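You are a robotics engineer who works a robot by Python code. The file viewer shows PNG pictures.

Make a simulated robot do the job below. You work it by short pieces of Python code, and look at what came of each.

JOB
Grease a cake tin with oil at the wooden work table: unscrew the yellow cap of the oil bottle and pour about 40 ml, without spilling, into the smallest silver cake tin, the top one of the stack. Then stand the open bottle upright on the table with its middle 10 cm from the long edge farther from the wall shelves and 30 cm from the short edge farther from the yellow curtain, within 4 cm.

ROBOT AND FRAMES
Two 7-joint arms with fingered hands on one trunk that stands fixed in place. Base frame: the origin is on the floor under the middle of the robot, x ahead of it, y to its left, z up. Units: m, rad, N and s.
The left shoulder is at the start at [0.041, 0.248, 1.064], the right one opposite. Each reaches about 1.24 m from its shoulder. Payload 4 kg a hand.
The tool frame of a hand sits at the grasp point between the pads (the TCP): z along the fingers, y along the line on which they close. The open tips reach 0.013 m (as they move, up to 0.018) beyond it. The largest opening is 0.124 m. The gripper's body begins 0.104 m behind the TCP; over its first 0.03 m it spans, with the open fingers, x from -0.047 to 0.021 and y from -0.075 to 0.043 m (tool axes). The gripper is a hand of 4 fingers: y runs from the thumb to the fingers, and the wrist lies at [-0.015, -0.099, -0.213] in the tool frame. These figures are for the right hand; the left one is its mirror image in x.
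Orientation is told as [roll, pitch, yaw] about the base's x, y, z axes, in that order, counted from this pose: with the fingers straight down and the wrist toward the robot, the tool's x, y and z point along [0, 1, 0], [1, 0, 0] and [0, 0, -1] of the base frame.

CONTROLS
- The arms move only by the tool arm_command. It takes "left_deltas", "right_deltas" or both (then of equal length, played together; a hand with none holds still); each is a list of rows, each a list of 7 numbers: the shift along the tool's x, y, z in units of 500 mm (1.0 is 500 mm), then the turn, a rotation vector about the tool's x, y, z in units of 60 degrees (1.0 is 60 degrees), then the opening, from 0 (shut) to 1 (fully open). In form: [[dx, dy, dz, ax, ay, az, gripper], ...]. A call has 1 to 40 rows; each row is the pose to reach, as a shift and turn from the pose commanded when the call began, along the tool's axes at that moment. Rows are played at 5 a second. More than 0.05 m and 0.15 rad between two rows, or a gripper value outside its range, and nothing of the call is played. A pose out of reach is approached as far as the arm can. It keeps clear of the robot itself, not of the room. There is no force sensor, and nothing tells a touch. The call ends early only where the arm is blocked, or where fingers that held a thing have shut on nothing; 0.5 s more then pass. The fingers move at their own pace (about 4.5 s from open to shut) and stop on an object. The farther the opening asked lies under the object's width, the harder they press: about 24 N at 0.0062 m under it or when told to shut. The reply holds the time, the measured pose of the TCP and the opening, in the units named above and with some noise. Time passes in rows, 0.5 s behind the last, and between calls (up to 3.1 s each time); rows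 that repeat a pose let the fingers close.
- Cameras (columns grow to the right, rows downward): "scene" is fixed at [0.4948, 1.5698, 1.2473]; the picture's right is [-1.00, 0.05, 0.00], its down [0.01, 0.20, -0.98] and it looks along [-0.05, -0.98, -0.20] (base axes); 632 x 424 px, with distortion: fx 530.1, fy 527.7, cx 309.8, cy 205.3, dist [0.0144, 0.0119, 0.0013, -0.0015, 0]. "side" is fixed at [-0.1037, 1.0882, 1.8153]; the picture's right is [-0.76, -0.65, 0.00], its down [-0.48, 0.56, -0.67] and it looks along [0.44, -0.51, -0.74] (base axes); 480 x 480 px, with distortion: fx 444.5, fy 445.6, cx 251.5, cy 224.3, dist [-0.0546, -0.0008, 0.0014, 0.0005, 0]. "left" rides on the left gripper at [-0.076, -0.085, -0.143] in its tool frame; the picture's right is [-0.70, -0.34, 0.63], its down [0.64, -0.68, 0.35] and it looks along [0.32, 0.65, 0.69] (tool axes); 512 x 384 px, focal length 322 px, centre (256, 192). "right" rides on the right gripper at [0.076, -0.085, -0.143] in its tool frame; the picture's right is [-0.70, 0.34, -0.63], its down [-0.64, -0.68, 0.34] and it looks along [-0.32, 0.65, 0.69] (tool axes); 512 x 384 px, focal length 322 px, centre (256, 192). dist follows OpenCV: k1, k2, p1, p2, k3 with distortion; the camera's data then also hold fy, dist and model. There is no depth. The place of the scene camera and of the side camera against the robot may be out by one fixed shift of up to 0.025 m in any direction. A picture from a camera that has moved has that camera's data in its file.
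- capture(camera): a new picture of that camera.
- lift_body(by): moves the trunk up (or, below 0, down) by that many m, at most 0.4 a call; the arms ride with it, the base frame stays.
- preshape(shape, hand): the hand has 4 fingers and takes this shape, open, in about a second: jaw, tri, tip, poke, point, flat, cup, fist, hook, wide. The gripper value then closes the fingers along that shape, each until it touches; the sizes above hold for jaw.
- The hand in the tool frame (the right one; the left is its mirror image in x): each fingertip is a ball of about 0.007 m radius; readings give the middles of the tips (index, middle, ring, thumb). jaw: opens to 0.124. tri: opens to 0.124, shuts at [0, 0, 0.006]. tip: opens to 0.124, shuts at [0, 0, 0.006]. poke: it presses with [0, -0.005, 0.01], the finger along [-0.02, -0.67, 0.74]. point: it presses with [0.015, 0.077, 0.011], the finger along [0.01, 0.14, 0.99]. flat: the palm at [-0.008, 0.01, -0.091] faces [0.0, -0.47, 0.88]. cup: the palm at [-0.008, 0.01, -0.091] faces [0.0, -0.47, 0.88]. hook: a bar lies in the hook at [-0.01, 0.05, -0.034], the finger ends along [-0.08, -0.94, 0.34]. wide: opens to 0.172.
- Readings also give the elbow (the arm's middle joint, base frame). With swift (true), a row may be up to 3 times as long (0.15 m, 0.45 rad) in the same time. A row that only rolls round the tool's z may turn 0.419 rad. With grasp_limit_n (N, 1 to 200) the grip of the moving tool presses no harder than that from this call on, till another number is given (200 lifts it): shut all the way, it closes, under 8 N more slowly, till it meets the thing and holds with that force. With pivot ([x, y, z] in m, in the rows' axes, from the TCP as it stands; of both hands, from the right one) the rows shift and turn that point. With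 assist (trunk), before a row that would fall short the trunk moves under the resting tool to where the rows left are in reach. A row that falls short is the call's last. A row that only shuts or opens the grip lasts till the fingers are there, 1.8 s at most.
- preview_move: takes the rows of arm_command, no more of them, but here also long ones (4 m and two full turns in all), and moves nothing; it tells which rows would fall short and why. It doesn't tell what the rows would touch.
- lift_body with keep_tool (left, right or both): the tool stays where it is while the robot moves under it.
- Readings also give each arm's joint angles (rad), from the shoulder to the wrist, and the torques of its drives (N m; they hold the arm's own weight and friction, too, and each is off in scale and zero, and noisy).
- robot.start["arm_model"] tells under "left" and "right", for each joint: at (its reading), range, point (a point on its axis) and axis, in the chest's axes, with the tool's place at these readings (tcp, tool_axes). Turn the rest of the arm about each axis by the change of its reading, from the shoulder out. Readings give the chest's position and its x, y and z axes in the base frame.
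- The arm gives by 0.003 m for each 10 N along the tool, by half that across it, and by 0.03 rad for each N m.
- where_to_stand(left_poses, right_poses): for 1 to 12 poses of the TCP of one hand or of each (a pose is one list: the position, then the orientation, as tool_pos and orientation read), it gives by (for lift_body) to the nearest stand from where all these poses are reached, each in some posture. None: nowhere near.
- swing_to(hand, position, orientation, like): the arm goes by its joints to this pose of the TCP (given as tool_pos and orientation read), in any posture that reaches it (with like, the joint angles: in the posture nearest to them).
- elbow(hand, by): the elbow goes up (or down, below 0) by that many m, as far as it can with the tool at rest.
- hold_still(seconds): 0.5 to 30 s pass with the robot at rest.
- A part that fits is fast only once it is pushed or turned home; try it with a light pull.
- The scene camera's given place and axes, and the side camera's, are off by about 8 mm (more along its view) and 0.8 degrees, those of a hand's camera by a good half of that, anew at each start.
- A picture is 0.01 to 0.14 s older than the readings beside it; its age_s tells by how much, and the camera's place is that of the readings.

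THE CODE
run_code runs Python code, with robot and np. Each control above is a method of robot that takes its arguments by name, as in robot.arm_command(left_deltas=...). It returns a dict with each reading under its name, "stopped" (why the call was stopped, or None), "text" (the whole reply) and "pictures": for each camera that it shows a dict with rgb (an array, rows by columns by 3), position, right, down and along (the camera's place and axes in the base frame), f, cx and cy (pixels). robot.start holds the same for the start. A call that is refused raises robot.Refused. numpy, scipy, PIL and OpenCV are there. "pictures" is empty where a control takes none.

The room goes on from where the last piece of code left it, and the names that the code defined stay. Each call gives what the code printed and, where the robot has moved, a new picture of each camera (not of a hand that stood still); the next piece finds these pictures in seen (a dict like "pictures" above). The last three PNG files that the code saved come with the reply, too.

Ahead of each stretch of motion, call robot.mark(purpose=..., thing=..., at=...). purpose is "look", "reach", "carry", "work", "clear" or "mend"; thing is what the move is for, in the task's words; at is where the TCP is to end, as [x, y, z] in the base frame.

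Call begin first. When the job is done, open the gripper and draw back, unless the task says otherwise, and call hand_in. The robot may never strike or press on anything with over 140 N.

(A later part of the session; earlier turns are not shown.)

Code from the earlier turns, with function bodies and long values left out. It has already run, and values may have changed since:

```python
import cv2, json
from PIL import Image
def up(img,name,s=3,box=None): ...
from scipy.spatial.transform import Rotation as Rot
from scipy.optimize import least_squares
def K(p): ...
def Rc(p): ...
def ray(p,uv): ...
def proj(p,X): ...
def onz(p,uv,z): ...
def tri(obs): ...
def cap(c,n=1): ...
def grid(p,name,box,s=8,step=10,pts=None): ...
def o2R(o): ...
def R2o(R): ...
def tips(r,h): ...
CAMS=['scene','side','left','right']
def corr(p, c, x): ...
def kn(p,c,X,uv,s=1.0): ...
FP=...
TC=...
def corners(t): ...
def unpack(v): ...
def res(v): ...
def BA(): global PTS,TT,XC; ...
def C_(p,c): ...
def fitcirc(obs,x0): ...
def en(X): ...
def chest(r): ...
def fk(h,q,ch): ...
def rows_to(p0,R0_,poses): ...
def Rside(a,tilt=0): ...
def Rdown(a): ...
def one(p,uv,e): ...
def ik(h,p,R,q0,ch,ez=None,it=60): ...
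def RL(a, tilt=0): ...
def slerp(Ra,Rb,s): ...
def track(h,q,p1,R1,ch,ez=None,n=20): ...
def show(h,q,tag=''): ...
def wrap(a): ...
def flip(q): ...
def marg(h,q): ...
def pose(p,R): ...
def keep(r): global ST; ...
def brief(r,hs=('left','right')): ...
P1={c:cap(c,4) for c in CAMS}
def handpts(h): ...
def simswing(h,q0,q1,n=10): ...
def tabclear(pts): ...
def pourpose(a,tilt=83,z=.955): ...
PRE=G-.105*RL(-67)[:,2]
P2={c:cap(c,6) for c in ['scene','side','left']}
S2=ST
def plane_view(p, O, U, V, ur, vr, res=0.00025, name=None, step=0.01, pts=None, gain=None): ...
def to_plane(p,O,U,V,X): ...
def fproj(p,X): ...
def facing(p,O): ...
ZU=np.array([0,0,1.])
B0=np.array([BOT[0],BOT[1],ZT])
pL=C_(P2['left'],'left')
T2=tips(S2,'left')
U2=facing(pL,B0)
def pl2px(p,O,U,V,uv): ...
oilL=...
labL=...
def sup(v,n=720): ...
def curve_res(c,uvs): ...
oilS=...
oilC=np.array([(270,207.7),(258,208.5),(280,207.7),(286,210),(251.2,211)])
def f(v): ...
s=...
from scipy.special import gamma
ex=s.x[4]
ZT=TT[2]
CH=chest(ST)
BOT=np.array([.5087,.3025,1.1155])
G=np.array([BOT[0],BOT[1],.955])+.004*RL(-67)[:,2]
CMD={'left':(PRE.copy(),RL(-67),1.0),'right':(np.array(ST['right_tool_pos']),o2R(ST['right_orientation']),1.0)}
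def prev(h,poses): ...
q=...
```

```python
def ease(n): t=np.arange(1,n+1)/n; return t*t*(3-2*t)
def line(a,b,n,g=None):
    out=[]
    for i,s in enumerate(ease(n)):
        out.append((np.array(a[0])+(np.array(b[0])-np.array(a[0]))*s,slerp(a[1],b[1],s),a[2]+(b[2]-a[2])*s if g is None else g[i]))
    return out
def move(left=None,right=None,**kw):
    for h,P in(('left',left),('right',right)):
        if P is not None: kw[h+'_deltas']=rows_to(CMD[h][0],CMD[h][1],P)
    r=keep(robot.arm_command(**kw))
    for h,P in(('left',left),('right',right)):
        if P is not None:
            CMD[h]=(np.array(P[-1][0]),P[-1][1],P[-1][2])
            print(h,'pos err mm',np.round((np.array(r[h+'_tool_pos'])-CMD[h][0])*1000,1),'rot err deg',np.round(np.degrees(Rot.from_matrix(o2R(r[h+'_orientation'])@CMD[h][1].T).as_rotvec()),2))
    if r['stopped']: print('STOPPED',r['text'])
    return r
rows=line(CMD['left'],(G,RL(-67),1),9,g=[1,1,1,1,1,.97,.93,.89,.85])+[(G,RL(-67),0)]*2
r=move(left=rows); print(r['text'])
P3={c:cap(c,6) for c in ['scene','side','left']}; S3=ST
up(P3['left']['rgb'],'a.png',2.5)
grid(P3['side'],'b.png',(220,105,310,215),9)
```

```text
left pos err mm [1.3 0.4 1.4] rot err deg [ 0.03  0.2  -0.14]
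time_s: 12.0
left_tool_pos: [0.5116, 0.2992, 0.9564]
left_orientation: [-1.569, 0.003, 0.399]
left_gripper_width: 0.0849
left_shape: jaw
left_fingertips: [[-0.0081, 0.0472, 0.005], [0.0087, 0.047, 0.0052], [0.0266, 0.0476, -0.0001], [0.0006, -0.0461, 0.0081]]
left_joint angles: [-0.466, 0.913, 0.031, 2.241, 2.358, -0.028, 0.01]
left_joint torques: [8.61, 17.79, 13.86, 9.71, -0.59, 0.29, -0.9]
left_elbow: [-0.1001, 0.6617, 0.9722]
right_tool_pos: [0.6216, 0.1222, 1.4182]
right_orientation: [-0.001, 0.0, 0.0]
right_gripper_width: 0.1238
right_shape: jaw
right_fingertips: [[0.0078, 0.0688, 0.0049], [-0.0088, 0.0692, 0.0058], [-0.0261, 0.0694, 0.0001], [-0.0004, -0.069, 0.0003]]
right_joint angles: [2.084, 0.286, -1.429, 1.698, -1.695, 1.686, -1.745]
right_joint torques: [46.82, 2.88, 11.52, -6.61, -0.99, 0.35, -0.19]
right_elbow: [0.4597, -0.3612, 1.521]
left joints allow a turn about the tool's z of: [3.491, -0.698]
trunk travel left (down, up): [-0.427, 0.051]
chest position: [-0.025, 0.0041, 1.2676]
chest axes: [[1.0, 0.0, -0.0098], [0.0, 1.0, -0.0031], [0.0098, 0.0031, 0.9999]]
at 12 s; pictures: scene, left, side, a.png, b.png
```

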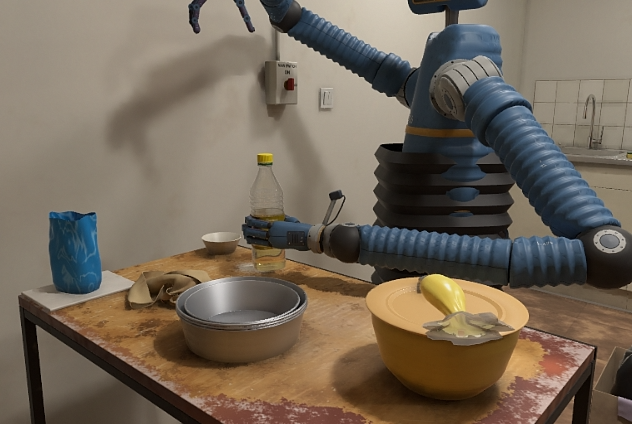

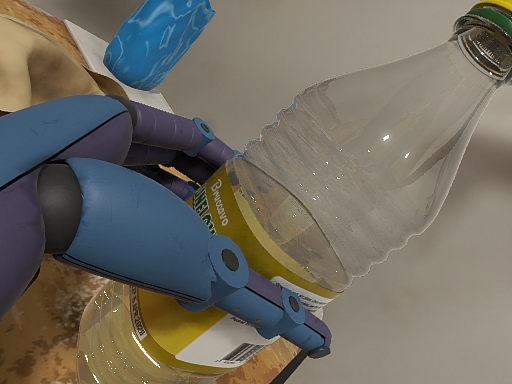

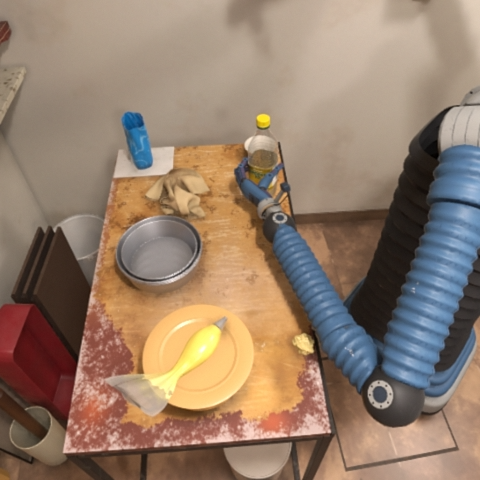

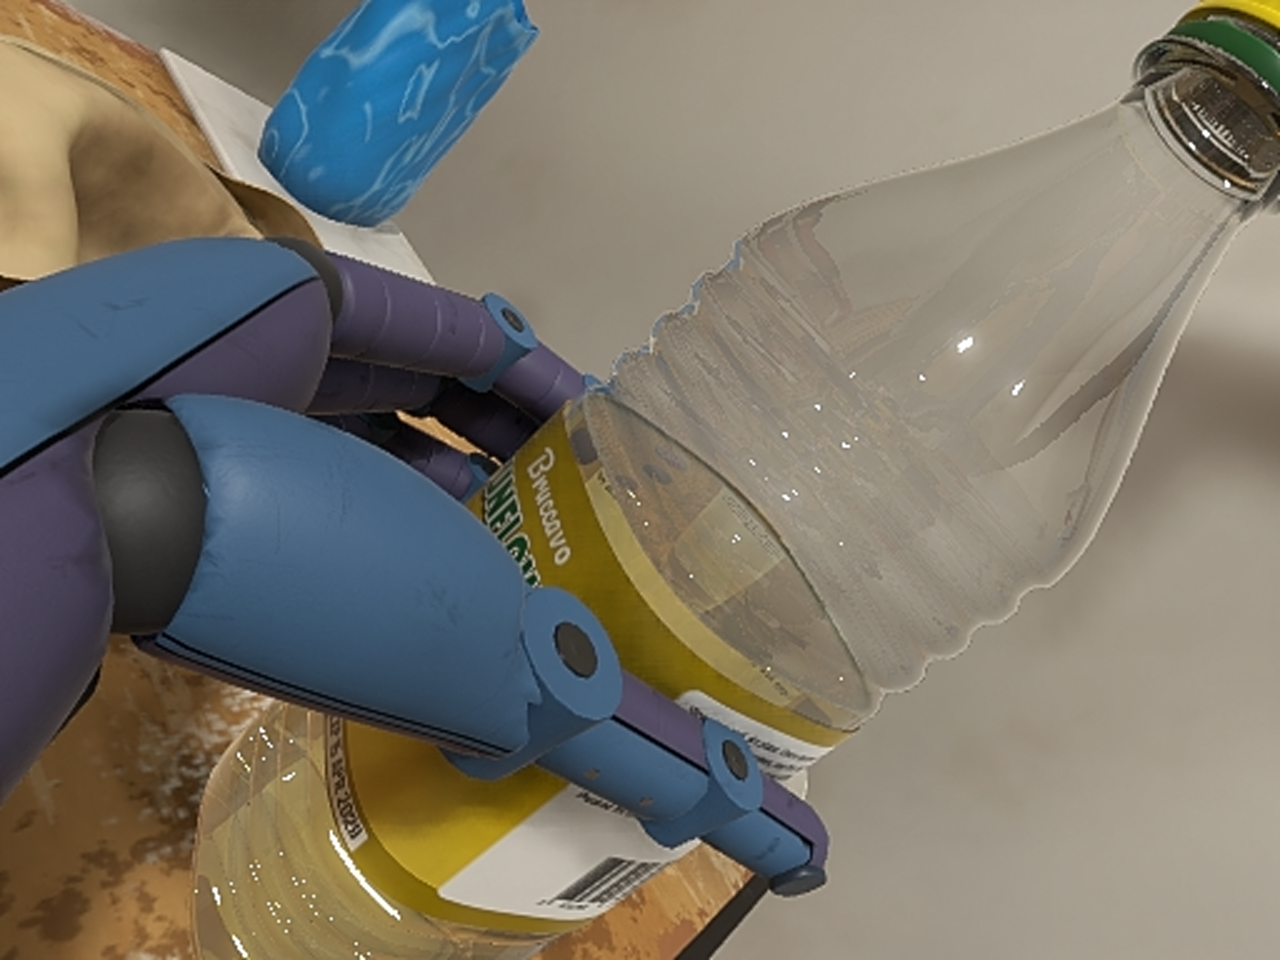

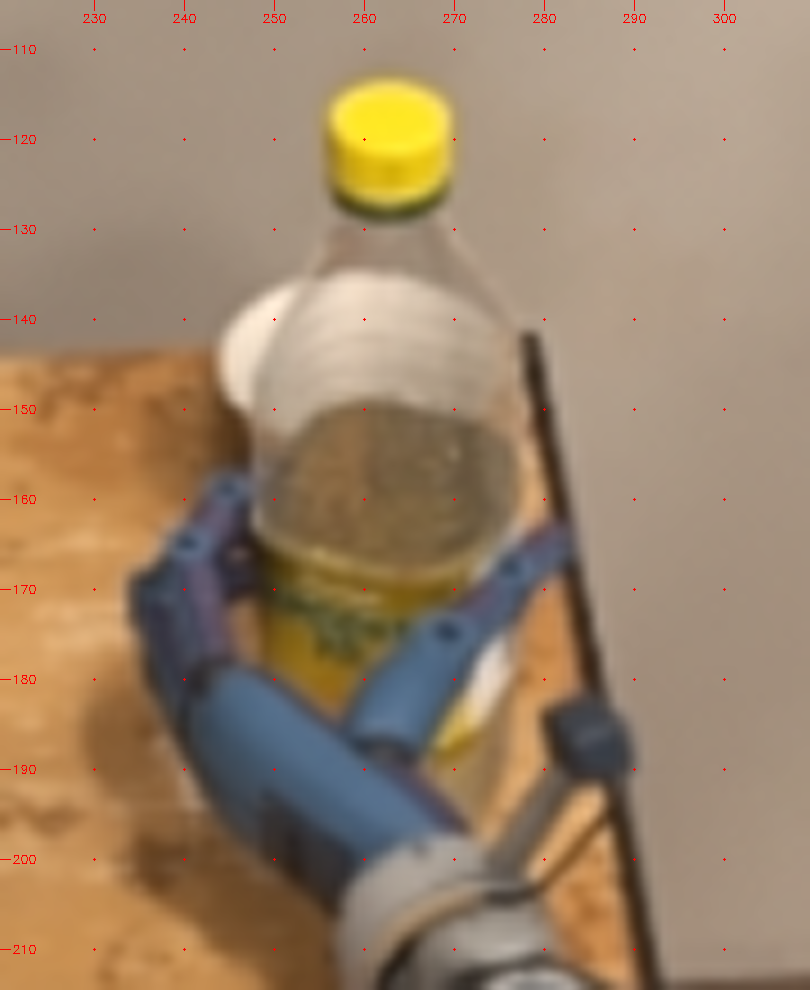

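```python
def ycen(p,box):
    x0,y0,x1,y1=box; im=p['rgb'][y0:y1,x0:x1].astype(float)
    w=np.clip(((im[...,0]+im[...,1])/2-im[...,2])/((im[...,0]+im[...,1])/2+1),0,1); w=np.clip((w-.25)/.45,0,1)*(im[...,0]>im[...,1]*.98)
    yy,xx=np.mgrid[y0:y1,x0:x1]; return np.array([(w*xx).sum(),(w*yy).sum()])/w.sum()
for P in(P2,P3):
    a=ycen(P['scene'],(250,148,282,168)); b=ycen(P['side'],(250,108,278,132)); print(a,b,tri([(C_(P['scene'],'scene'),a),(C_(P['side'],'side'),b)]))
B0=np.array([BOT[0],BOT[1],ZT])
ims=[]
for P,c in((P2,'scene'),(P3,'scene'),(P2,'left'),(P3,'left')):
    p=C_(P[c],c); ims.append(plane_view(p,B0,facing(p,B0),ZU,(-.06,.06),(-.01,.29),.0003)); print(c,facing(p,B0),p['position'])
Image.fromarray(np.hstack(ims)).save('a.png')
```

```text
[267.6625 158.3425] [265.0017 121.8525] (array([0.5098, 0.3037, 1.1056]), [8.467122902109364e-05, 8.467122902097196e-05])
[264.5161 157.9531] [262.6937 120.8902] (array([0.5169, 0.305 , 1.1065]), [0.0004169523278354241, 0.0004169523278356086])
scene [-0.9998 -0.0197  0.    ] [0.4841 1.5513 1.2482]
scene [-0.9998 -0.0197  0.    ] [0.4841 1.5513 1.2482]
left [-0.7235 -0.6904  0.    ] [0.3277 0.4922 1.0284]
left [-0.5369 -0.8436  0.    ] [0.3697 0.391  1.0289]
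at 12 s; pictures: a.png
```

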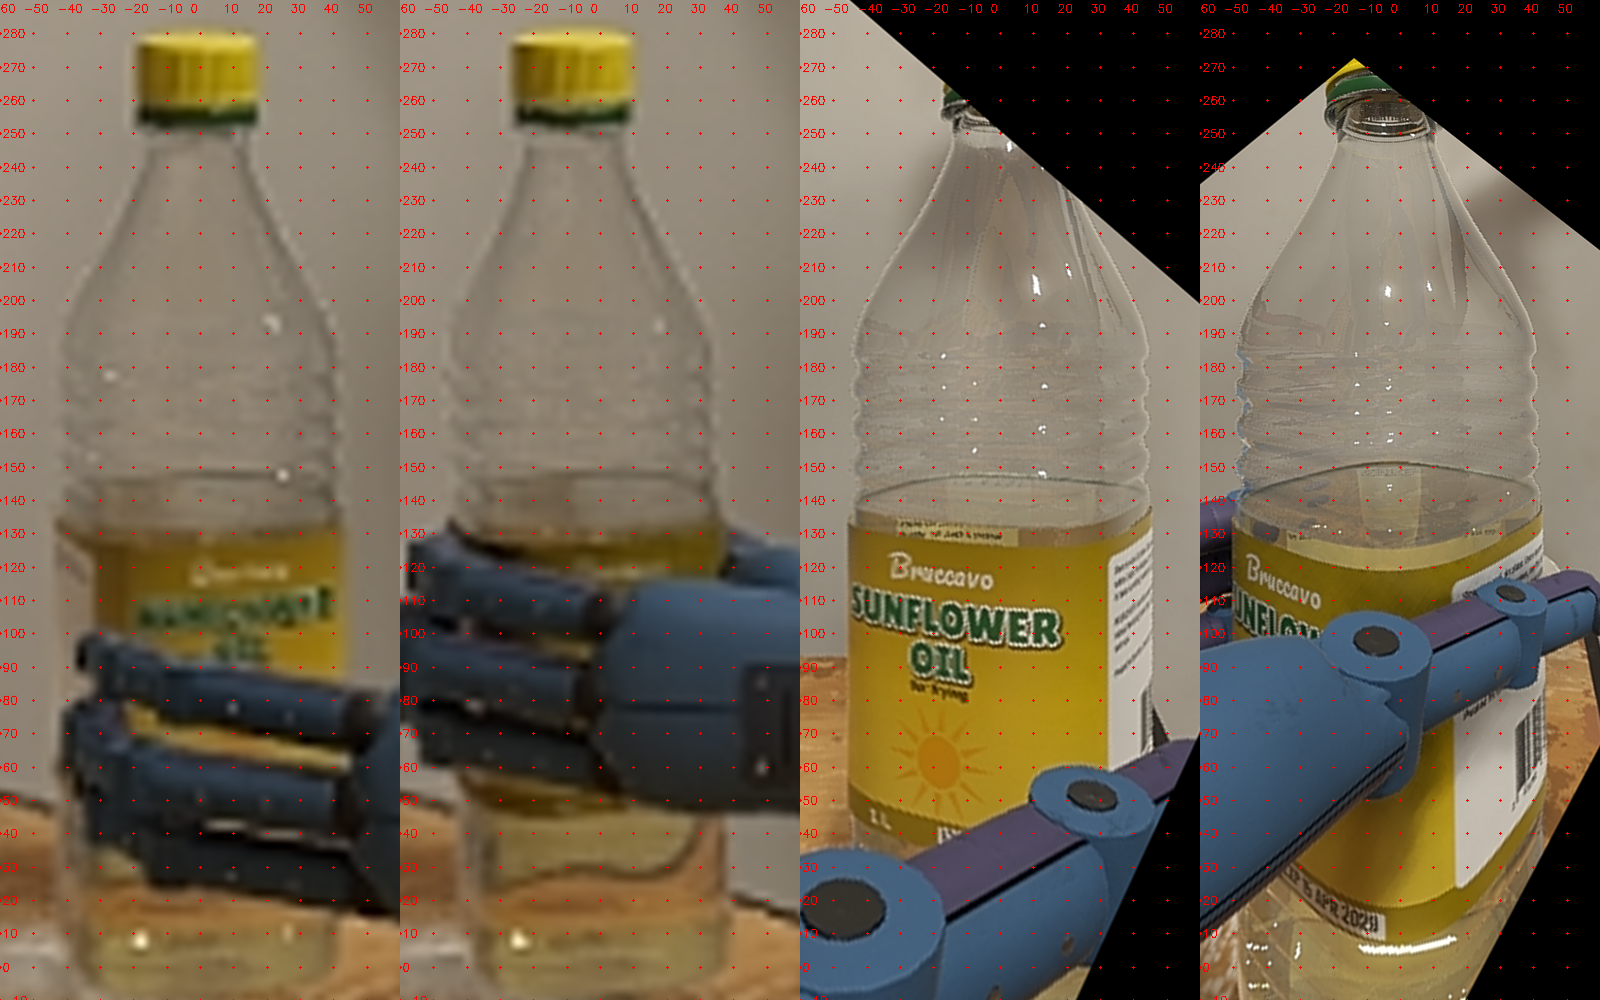

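```python
CH=chest(ST)
CAP=np.array([.5165,.3045,1.1163]); AX=np.array([.0071,.0013,.28]); AX/=np.linalg.norm(AX)
RAX=Rot.from_rotvec(np.cross(ZU,AX)).as_matrix()
def Rcap(a): return RAX@Rdown(a)
q0=np.array(ST['right_joint angles'])
for a in(100,110,120):
  for ez in(1.42,1.48,1.53):
    q=q0.copy()
    for aa in(-90,-180,a-360): q,e,m=track('right',q,CAP+.04*AX,Rcap(aa),CH,ez)
    show('right',q,'%d %.2f'%(a,m))
    if a==110 and ez==1.48: qh=q.copy()
simswing('right',q0,qh,12)
q=qh.copy()
for a in range(110,450,20):
    q,e,m=track('right',q,CAP,Rcap(a),CH,None,6); show('right',q,'%d %.2f'%(a,m))
```

```text
100 0.13 [ 1.88  0.1  -1.7   1.69 -1.09  0.82  2.87] tcp [0.518 0.305 1.156] elb [ 0.509 -0.266  1.42 ] en [-0.149 -0.329] wr [0.555 0.211 1.369]
100 0.25 [ 2.01  0.08 -1.84  1.69 -0.89  0.7   2.75] tcp [0.518 0.305 1.156] elb [ 0.487 -0.253  1.48 ] en [-0.125 -0.336] wr [0.555 0.211 1.369]
100 0.41 [ 2.13  0.04 -1.97  1.69 -0.65  0.6   2.6 ] tcp [0.518 0.305 1.156] elb [ 0.461 -0.233  1.53 ] en [-0.093 -0.34 ] wr [0.555 0.211 1.369]
110 0.40 [ 1.88  0.09 -1.71  1.64 -0.93  0.87  2.6 ] tcp [0.518 0.305 1.156] elb [ 0.509 -0.257  1.42 ] en [-0.143 -0.323] wr [0.571 0.218 1.369]
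110 0.46 [ 2.01  0.06 -1.86  1.64 -0.71  0.76  2.46] tcp [0.518 0.305 1.156] elb [ 0.487 -0.243  1.48 ] en [-0.118 -0.329] wr [0.571 0.218 1.369]
110 0.42 [ 2.13  0.01 -1.99  1.64 -0.47  0.69  2.29] tcp [0.518 0.305 1.156] elb [ 0.461 -0.222  1.53 ] en [-0.084 -0.333] wr [0.571 0.218 1.369]
120 0.46 [ 1.88  0.06 -1.72  1.59 -0.8   0.94  2.36] tcp [0.518 0.305 1.156] elb [ 0.51  -0.245  1.42 ] en [-0.135 -0.315] wr [0.585 0.227 1.368]
120 0.43 [ 2.02  0.03 -1.87  1.59 -0.57  0.85  2.21] tcp [0.518 0.305 1.156] elb [ 0.487 -0.23   1.48 ] en [-0.108 -0.32 ] wr [0.585 0.227 1.368]
120 0.39 [ 2.13 -0.01 -2.01  1.59 -0.33  0.79  2.04] tcp [0.518 0.305 1.156] elb [ 0.46  -0.208  1.53 ] en [-0.074 -0.324] wr [0.585 0.227 1.368]
  0.0 [0.617 0.119 1.421] dev 0.000 z [ 0.  0. -1.] x [-0.  1.  0.] minz 1.417 dbot 0.110 elb [ 0.45 -0.36  1.52] e -0.18
  0.1 [0.611 0.16  1.398] dev 0.022 z [-0.06  0.24 -0.97] x [0.24 0.95 0.22] minz 1.385 dbot 0.098 elb [ 0.46 -0.35  1.52] e -0.17
  0.2 [0.607 0.197 1.379] dev 0.042 z [-0.08  0.45 -0.89] x [0.5  0.79 0.36] minz 1.350 dbot 0.086 elb [ 0.46 -0.34  1.51] e -0.17
  0.2 [0.607 0.228 1.362] dev 0.060 z [-0.04  0.63 -0.78] x [0.74 0.54 0.4 ] minz 1.318 dbot 0.063 elb [ 0.46 -0.33  1.51] e -0.16
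  0.3 [0.609 0.252 1.344] dev 0.073 z [ 0.06  0.74 -0.67] x [0.91 0.23 0.34] minz 1.290 dbot 0.072 elb [ 0.47 -0.32  1.51] e -0.16
  0.4 [0.612 0.268 1.325] dev 0.080 z [ 0.19  0.78 -0.59] x [ 0.98 -0.1   0.18] minz 1.265 dbot 0.098 elb [ 0.47 -0.31  1.51] e -0.15
  0.5 [0.613 0.279 1.302] dev 0.081 z [ 0.34  0.76 -0.56] x [ 0.91 -0.42 -0.02] minz 1.242 dbot 0.081 elb [ 0.47 -0.3   1.5 ] e -0.15
  0.6 [0.612 0.284 1.275] dev 0.077 z [ 0.46  0.66 -0.59] x [ 0.7  -0.68 -0.22] minz 1.217 dbot 0.051 elb [ 0.48 -0.29  1.5 ] e -0.14
  0.7 [0.604 0.285 1.247] dev 0.068 z [ 0.53  0.52 -0.67] x [ 0.37 -0.85 -0.37] minz 1.196 dbot 0.019 elb [ 0.48 -0.28  1.5 ] e -0.14
  0.8 [0.59  0.286 1.218] dev 0.055 z [ 0.52  0.35 -0.78] x [-0.03 -0.9  -0.43] minz 1.179 dbot 0.025 elb [ 0.48 -0.27  1.49] e -0.13
  0.8 [0.569 0.288 1.192] dev 0.038 z [ 0.42  0.19 -0.89] x [-0.42 -0.82 -0.38] minz 1.167 dbot 0.017 elb [ 0.48 -0.26  1.49] e -0.13
  0.9 [0.544 0.293 1.171] dev 0.020 z [ 0.23  0.06 -0.97] x [-0.75 -0.63 -0.21] minz 1.158 dbot 0.042 elb [ 0.49 -0.25  1.48] e -0.12
  1.0 [0.518 0.305 1.156] dev 0.000 z [-0.03 -0.   -1.  ] x [-0.94 -0.34  0.03] minz 1.152 dbot 0.059 elb [ 0.49 -0.24  1.48] e -0.12
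110 0.45 [ 1.98  0.05 -1.9   1.66 -0.74  0.71  2.46] tcp [0.516 0.304 1.116] elb [ 0.494 -0.239  1.463] en [-0.12  -0.321] wr [0.57  0.217 1.329]
130 0.43 [ 1.86  0.03 -1.78  1.55 -0.7   0.99  2.12] tcp [0.517 0.304 1.116] elb [ 0.513 -0.228  1.407] en [-0.125 -0.3  ] wr [0.597 0.239 1.328]
150 0.38 [ 1.79 -0.02 -1.72  1.45 -0.68  1.25  1.82] tcp [0.517 0.304 1.116] elb [ 0.519 -0.2    1.376] en [-0.11  -0.276] wr [0.615 0.269 1.327]
170 0.31 [ 1.76 -0.09 -1.68  1.36 -0.69  1.49  1.55] tcp [0.517 0.305 1.116] elb [ 0.517 -0.166  1.36 ] en [-0.084 -0.253] wr [0.622 0.303 1.327]
190 0.25 [ 1.75 -0.16 -1.67  1.28 -0.73  1.71  1.27] tcp [0.517 0.305 1.116] elb [ 0.512 -0.132  1.353] en [-0.056 -0.233] wr [0.617 0.337 1.327]
210 0.12 [ 1.75 -0.21 -1.67  1.25 -0.81  1.89  0.99] tcp [0.517 0.305 1.116] elb [ 0.504 -0.103  1.353] en [-0.031 -0.218] wr [0.6   0.368 1.327]
230 -0.01 [ 1.76 -0.25 -1.67  1.25 -0.93  2.02  0.69] tcp [0.517 0.305 1.116] elb [ 0.497 -0.083  1.357] en [-0.012 -0.209] wr [0.574 0.391 1.328]
250 -0.09 [ 1.78 -0.27 -1.67  1.29 -1.09  2.09  0.37] tcp [0.517 0.305 1.116] elb [ 0.492 -0.074  1.365] en [-0.001 -0.206] wr [0.542 0.404 1.328]
270 -0.09 [ 1.81 -0.27 -1.68  1.37 -1.27  2.1   0.04] tcp [0.517 0.305 1.116] elb [ 0.49  -0.074  1.377] en [-0.    -0.207] wr [0.507 0.405 1.329]
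290 -0.04 [ 1.84 -0.25 -1.69  1.46 -1.44  2.05 -0.27] tcp [0.517 0.305 1.116] elb [ 0.49  -0.084  1.391] en [-0.007 -0.214] wr [0.474 0.393 1.33 ]
310 0.06 [ 1.86 -0.22 -1.7   1.57 -1.6   1.95 -0.57] tcp [0.517 0.305 1.116] elb [ 0.492 -0.102  1.406] en [-0.021 -0.226] wr [0.447 0.372 1.331]
330 0.20 [ 1.88 -0.17 -1.7   1.67 -1.73  1.81 -0.85] tcp [0.516 0.304 1.116] elb [ 0.496 -0.127  1.416] en [-0.041 -0.241] wr [0.429 0.342 1.332]
350 0.30 [ 1.88 -0.1  -1.7   1.76 -1.85  1.64 -1.12] tcp [0.516 0.304 1.116] elb [ 0.501 -0.159  1.42 ] en [-0.068 -0.259] wr [0.422 0.308 1.332]
370 0.37 [ 1.87 -0.04 -1.69  1.82 -1.94  1.46 -1.4 ] tcp [0.516 0.304 1.116] elb [ 0.508 -0.194  1.415] en [-0.097 -0.279] wr [0.427 0.273 1.332]
390 0.43 [ 1.84  0.03 -1.67  1.86 -1.96  1.26 -1.72] tcp [0.516 0.304 1.116] elb [ 0.515 -0.228  1.401] en [-0.126 -0.299] wr [0.444 0.243 1.332]
410 0.49 [ 1.8   0.09 -1.65  1.86 -1.9   1.07 -2.09] tcp [0.516 0.304 1.116] elb [ 0.52  -0.256  1.382] en [-0.15  -0.315] wr [0.47  0.22  1.331]
430 0.45 [ 1.75  0.12 -1.62  1.82 -1.73  0.94 -2.55] tcp [0.516 0.304 1.116] elb [ 0.524 -0.273  1.358] en [-0.165 -0.324] wr [0.502 0.207 1.33 ]
at 12 s; pictures: none, as the robot has not moved
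```

```python
HOV=CAP+.04*AX
q=q0.copy()
for aa in(-90,-180,-260): q,e,m=track('right',q,HOV,Rcap(aa),CH,1.51)
robot.mark(purpose='reach',thing='yellow cap',at=[float(x) for x in CAP])
r=keep(robot.preshape(shape='tri',hand='right')); print(r['right_fingertips'])
r=keep(robot.swing_to(hand='right',position=[float(x) for x in HOV],orientation=[float(x) for x in R2o(Rcap(100))],like=[float(x) for x in q])); print(r['text'])
CMD['right']=(HOV.copy(),Rcap(100),1.0)
P4={c:cap(c,6) for c in CAMS}; S4=ST
T4=tips(S4,'right')
a_=np.linspace(0,2*np.pi,24); ring=CAP+.0185*np.c_[np.cos(a_),np.sin(a_),0*a_]
grid(P4['right'],'a.png',(0,0,512,384),2.5,step=50,pts=proj(C_(P4['right'],'right'),ring))
grid(P4['scene'],'b.png',(220,90,320,190),9,pts=proj(C_(P4['scene'],'scene'),np.vstack([T4,CAP])))
grid(P4['side'],'c.png',(220,55,320,145),9,pts=proj(C_(P4['side'],'side'),np.vstack([T4,CAP])))
```

```text
[[0.0089, 0.0689, 0.0053], [-0.0088, 0.0692, 0.0058], [-0.0239, -0.0103, -0.0604], [-0.0004, -0.069, 0.0003]]
time_s: 20.0
left_tool_pos: [0.5118, 0.2992, 0.9562]
left_orientation: [-1.569, 0.001, 0.4]
left_gripper_width: 0.0849
left_shape: jaw
left_fingertips: [[-0.0081, 0.0472, 0.005], [0.0087, 0.047, 0.0052], [0.0248, 0.0477, 0.0017], [0.0013, -0.0438, 0.007]]
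left_joint angles: [-0.464, 0.909, 0.028, 2.241, 2.354, -0.028, 0.009]
left_joint torques: [10.35, 16.96, 13.82, 9.56, -0.44, -0.03, -0.84]
left_elbow: [-0.0992, 0.6575, 0.97]
right_tool_pos: [0.518, 0.3053, 1.155]
right_orientation: [0.024, 0.003, 1.747]
right_gripper_width: 0.1239
right_shape: tri
right_fingertips: [[0.0089, 0.0689, 0.0053], [-0.0088, 0.0692, 0.0058], [-0.0244, -0.0116, -0.0668], [-0.0004, -0.069, 0.0003]]
right_joint angles: [2.105, 0.059, -1.934, 1.709, -0.731, 0.621, 2.651]
right_joint torques: [47.71, 10.86, 12.16, -6.13, 0.19, -0.05, -0.26]
right_elbow: [0.4691, -0.2427, 1.5231]
trunk travel left (down, up): [-0.427, 0.051]
chest position: [-0.025, 0.0056, 1.2705]
chest axes: [[1.0, 0.0, -0.0098], [0.0, 1.0, -0.0041], [0.0098, 0.0041, 0.9999]]
at 20 s; pictures: scene, right, side, a.png, b.png, c.png
```

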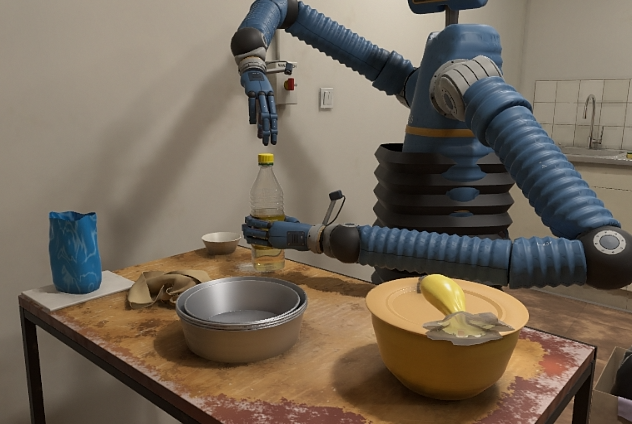

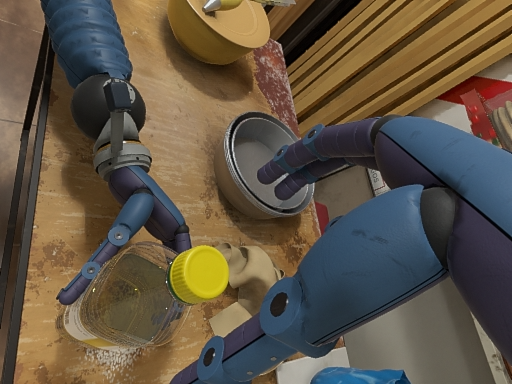

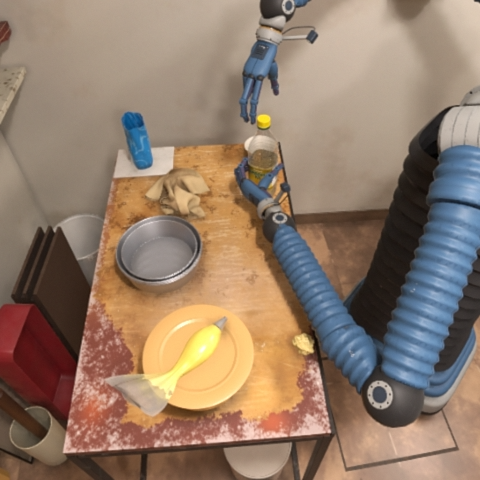

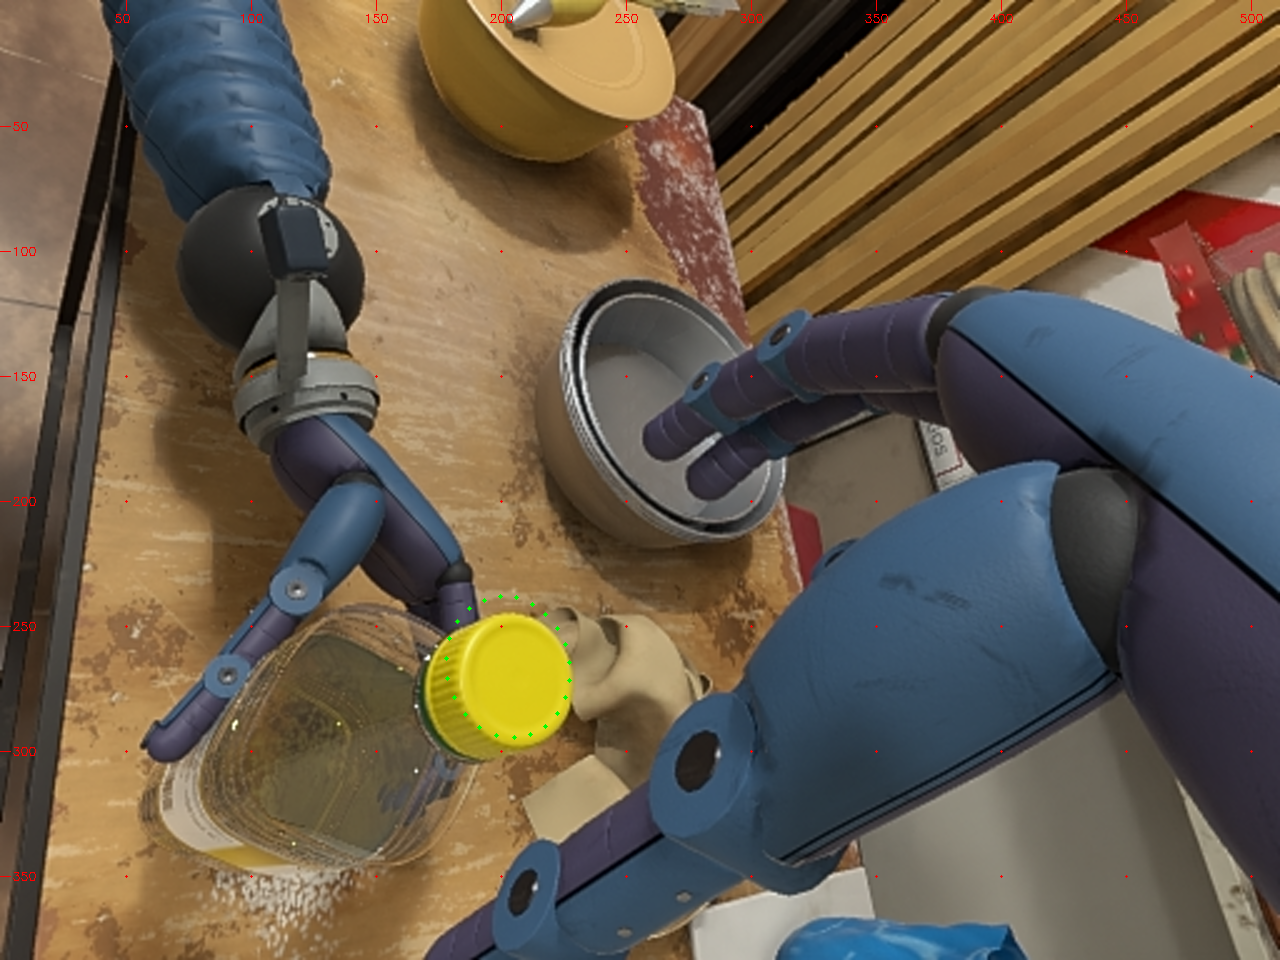

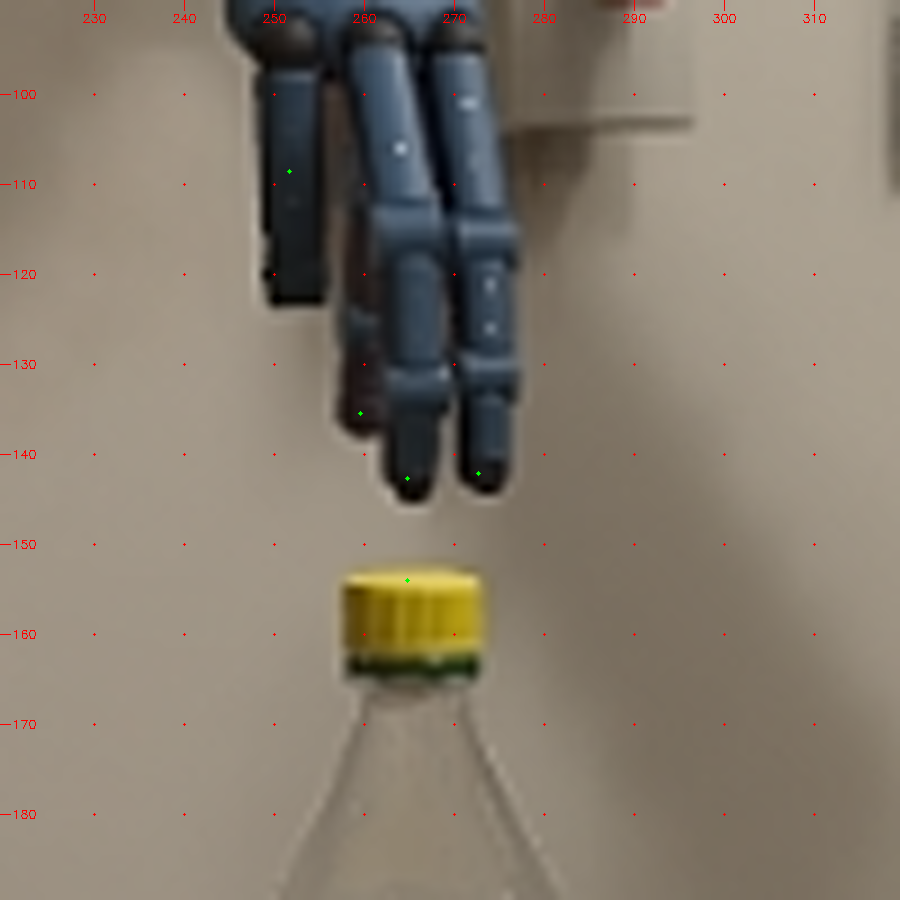

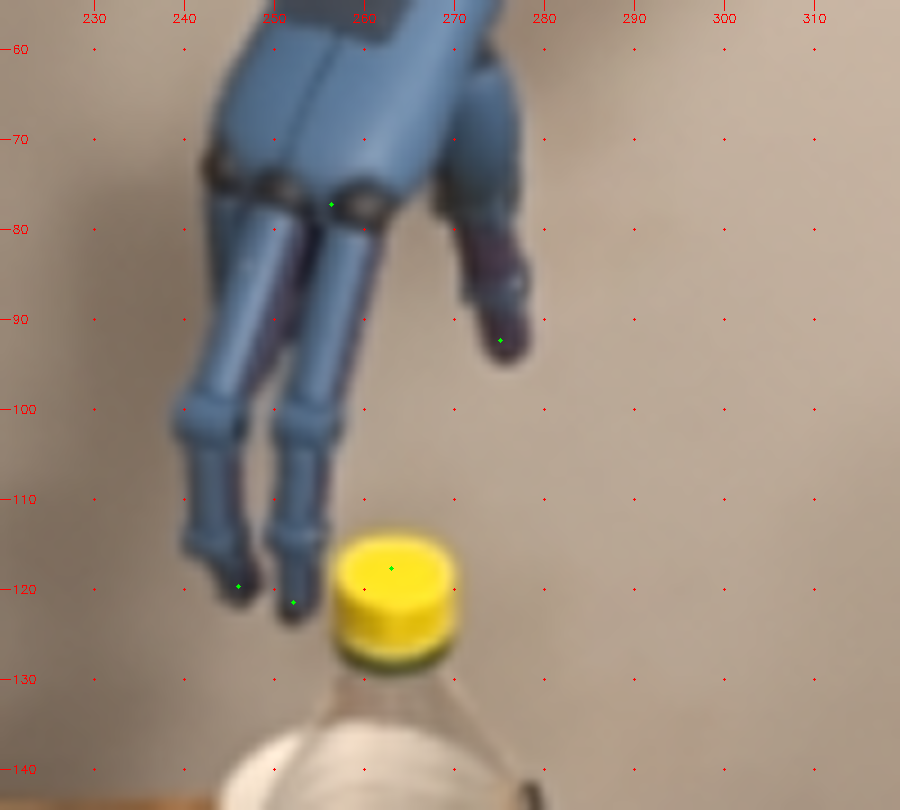

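```python
for i,uv in zip([0,1,3],[(273.5,141.7),(265.3,142.5),(259.7,135.4)]): kn(P4['scene'],'scene',T4[i],uv,.7)
for i,uv in zip([0,1,3],[(252.2,121.3),(246,119.5),(275.6,92.5)]): kn(P4['side'],'side',T4[i],uv,.7)
kn(P4['right'],'right',tips(S4,'left')[3],(66,297),2)
FP['cap4']=[(P4['scene'],'scene',(265.2,154)),(P4['side'],'side',(263.3,118.2)),(P4['right'],'right',(205.3,271.3))]
TC.append(('C',P4['right'],'right',(281.5,45)))
BA()
ZT=TT[2]; CN=corners(TT)
print(onz(C_(P4['right'],'right'),(205.3,271.3),1.1155))
c4=PTS['cap4']
prev('right',[(c4,Rcap(100),.3)]+[(c4,Rcap(a),.3) for a in range(110,450,10)])
```

```text
cost 34.45681734064283 94
[ 0.4 -0.3  0.2  1.  -0.6  0.8  0.7 -0.1 -0.4 -0.7 -0.   1.3 -1.5  0.4  2.   0.7  2.6  0.1 -1.1  0.3  0.6 -0.5  1.2 -1.2 -0.4 -1.  -0.1  0.2 -0.2  0.1 -0.6  0.8 -0.1
  0.4  0.2  0.3  0.4  0.3  1.2 -0.1  1.   0.6  0.   0.5  0.3  0.5  0.1  0.  -0.7 -0.5  0.2  0.2  1.   0.2  1.   0.8  0.7  0.   0.8  0.6  1.3  0.9 -0.4  1.1 -0.2  1.1
 -0.3 -0.3 -0.3 -0.3  0.2  0.1 -0.2  0.7 -0.4  0.3  0.1  0.3  0.2 -0.3 -0.3  0.4 -2.4  0.2  0.2 -0.2 -0.3  0.1  0.1  0.5  0.2  0.7  0.5 -0.  -0.2 -1.1 -0.9  0.5  0.3
 -0.5  0.7  0.3 -0.3 -0.5 -0.3 -1.  -0.9  0.3  0.8 -0.3 -0.3  0.4  0.5  0.1  0.1 -0.1 -0.2 -1.1  0.1 -0.9 -1.  -0.5 -0.3 -0.1  1.1 -1.6 -0.3 -0.2 -0.6 -0.3 -0.5 -1.1
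  0.1 -0.4 -0.3 -0.4 -1.4 -0.2 -0.5 -0.5 -0.6  0.4  0.5 -0.6 -0.5]
{'scene': array([ 0.0047, -0.0035,  0.0024,  0.0062, -0.0039,  0.0076]), 'side': array([ 0.0077, -0.0005, -0.0044, -0.0041, -0.0001,  0.0133]), 'left': array([-0.0085,  0.0021,  0.0115,  0.0022,  0.0087,  0.0004]), 'right': array([-0.0064,  0.0016,  0.0034, -0.0015,  0.0038, -0.0067]), 'shift': array([-0.0046, -0.0116, -0.001 ])}
[0.6399 0.073  0.8374 2.3551 0.9614 0.5521] {'A': array([0.6399, 0.073 , 0.8374]), 'B': array([-0.0391,  0.7536,  0.8374]), 'C': array([0.3517, 1.1435, 0.8374]), 'D': array([1.0307, 0.463 , 0.8374])}
{'cap': array([0.5108, 0.3042, 1.1151]), 'b1': array([0.925 , 0.5609, 0.8437]), 'b2': array([0.889 , 0.3299, 0.8453]), 'b3': array([1.0249, 0.4609, 0.8432]), 'bag': array([0.3257, 1.0035, 0.9959]), 'cap4': array([0.5189, 0.3038, 1.1153])}
sd (array([0.0014, 0.0014, 0.0013, 0.0024, 0.0028, 0.002 ]), {'cap': array([0.0016, 0.0031, 0.0017]), 'b1': array([0.0019, 0.0013, 0.0015]), 'b2': array([0.0017, 0.0014, 0.0018]), 'b3': array([0.0031, 0.004 , 0.0026]), 'bag': array([0.0018, 0.0022, 0.0018]), 'cap4': array([0.0008, 0.0011, 0.0012])})
[0.5192 0.3038 1.1155]
right hand would fall short: row 20, 21, 22, 23, 24, 25, 26, 27, 28, 29, 30, 31, 32, 33 (row 20: the arm would meet the robot's body; short by 0.0 m and 2.321 rad; another posture of the arm reaches the last pose; with assist the robot looks for a place from which the rows are in reach)
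right fingertips at the last pose, as now bent (base frame): [[0.522, 0.373, 1.11], [0.54, 0.37, 1.11], [0.542, 0.289, 1.182], [0.507, 0.236, 1.115]]
at 20 s; pictures: scene, side
```

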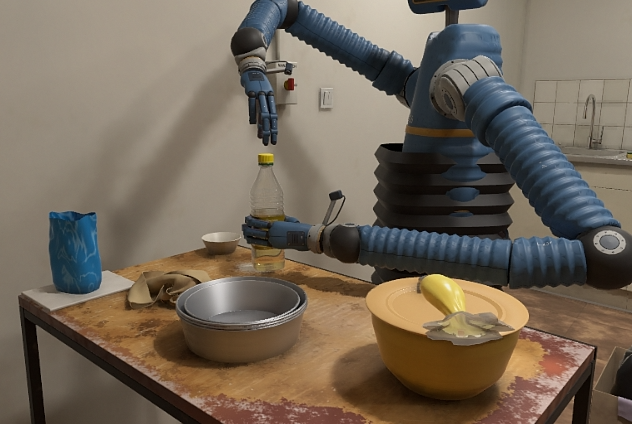

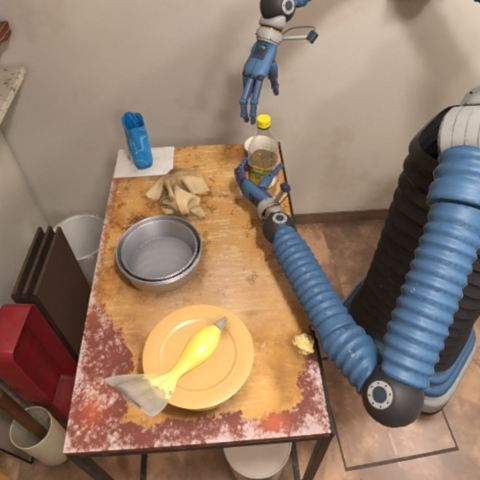

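```python
def rows_to(p0,R0_,poses):
    out=[]; last=np.zeros(3)
    for p,R,g in poses:
        w=Rot.from_matrix(R0_.T@R).as_rotvec(); n=np.linalg.norm(w)
        if n>1e-6:
            w=min([w/n*(n+2*np.pi*k) for k in(-1,0,1)],key=lambda x:np.linalg.norm(x-last))
        last=w
        out.append(list(R0_.T@(np.array(p)-p0)/.5)+list(w/np.radians(60))+[g])
    return [[float(x) for x in r] for r in out]
prev('right',[(c4,Rcap(100),.3)]+[(c4,Rcap(a),.3) for a in range(110,460,10)])
```

```text
every row is in reach
right fingertips at the last pose, as now bent (base frame): [[0.51, 0.373, 1.11], [0.528, 0.373, 1.11], [0.545, 0.293, 1.182], [0.519, 0.235, 1.115]]
at 20 s; pictures: scene, side
```

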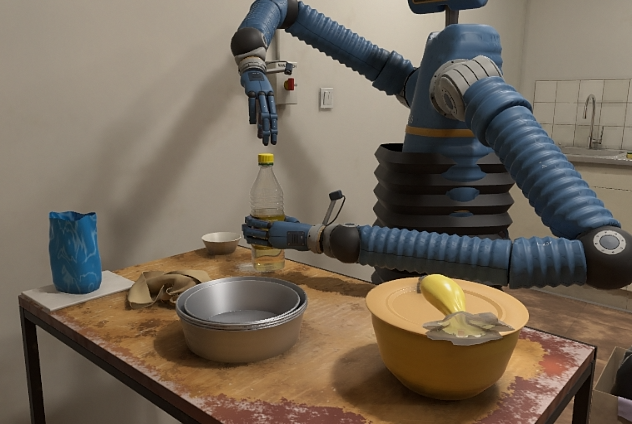

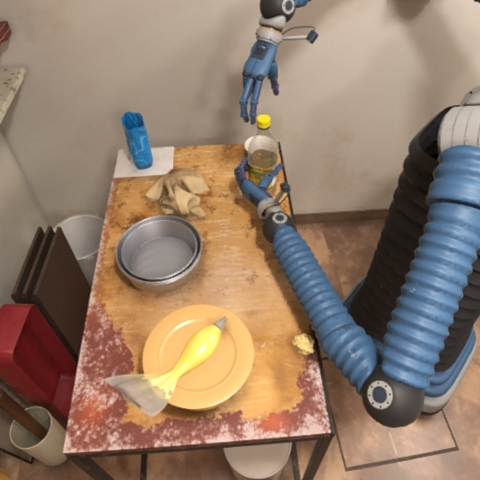

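```python
CAP=np.array([.519,.3038,1.1152])
def cappose(a,dz=0,g=0): R=Rcap(a); return (CAP+dz*AX-.0007*R[:,1],R,g)
rows=line(CMD['right'],cappose(100),9,g=list(np.linspace(.95,.6,9)))+[cappose(100)]*2
r=move(right=rows); print(r['text'])
P5={c:cap(c,4) for c in CAMS}; S5=ST
up(P5['right']['rgb'],'a.png',4,(150,150,400,384))
grid(P5['scene'],'b.png',(230,120,300,190),12)
up(P5['left']['rgb'],'c.png',6,(400,0,512,110))
```

```text
right pos err mm [ 1.  -0.5 -0.1] rot err deg [-0.14 -0.13  0.1 ]
time_s: 24.6
left_tool_pos: [0.5119, 0.2993, 0.9562]
left_orientation: [-1.572, -0.005, 0.399]
left_gripper_width: 0.0836
left_shape: jaw
left_fingertips: [[-0.0087, 0.0459, 0.005], [0.0087, 0.0457, 0.0055], [0.025, 0.0472, 0.0013], [0.0011, -0.0449, 0.0078]]
left_joint angles: [-0.464, 0.904, 0.03, 2.241, 2.353, -0.031, 0.005]
left_joint torques: [9.26, 17.61, 13.89, 8.89, -0.52, -0.11, -0.73]
left_elbow: [-0.0997, 0.6576, 0.9693]
right_tool_pos: [0.5201, 0.3026, 1.1151]
right_orientation: [0.024, 0.003, 1.747]
right_gripper_width: 0.0335
right_shape: tri
right_fingertips: [[0.0093, 0.0238, 0.0053], [-0.0087, 0.0205, 0.0046], [-0.0247, -0.0095, -0.0759], [-0.0006, -0.0228, 0.0076]]
right_joint angles: [2.073, 0.045, -1.976, 1.721, -0.754, 0.567, 2.641]
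right_joint torques: [46.69, 7.81, 10.86, -4.53, 0.14, 0.39, -0.17]
right_elbow: [0.4782, -0.2392, 1.5055]
right joints allow a turn about the tool's z of: [0.524, -5.934]
trunk travel left (down, up): [-0.427, 0.051]
chest position: [-0.025, 0.0056, 1.2705]
chest axes: [[1.0, 0.0, -0.0099], [0.0, 1.0, -0.0041], [0.0099, 0.0041, 0.9999]]
at 25 s; pictures: scene, right, side, a.png, b.png, c.png
```

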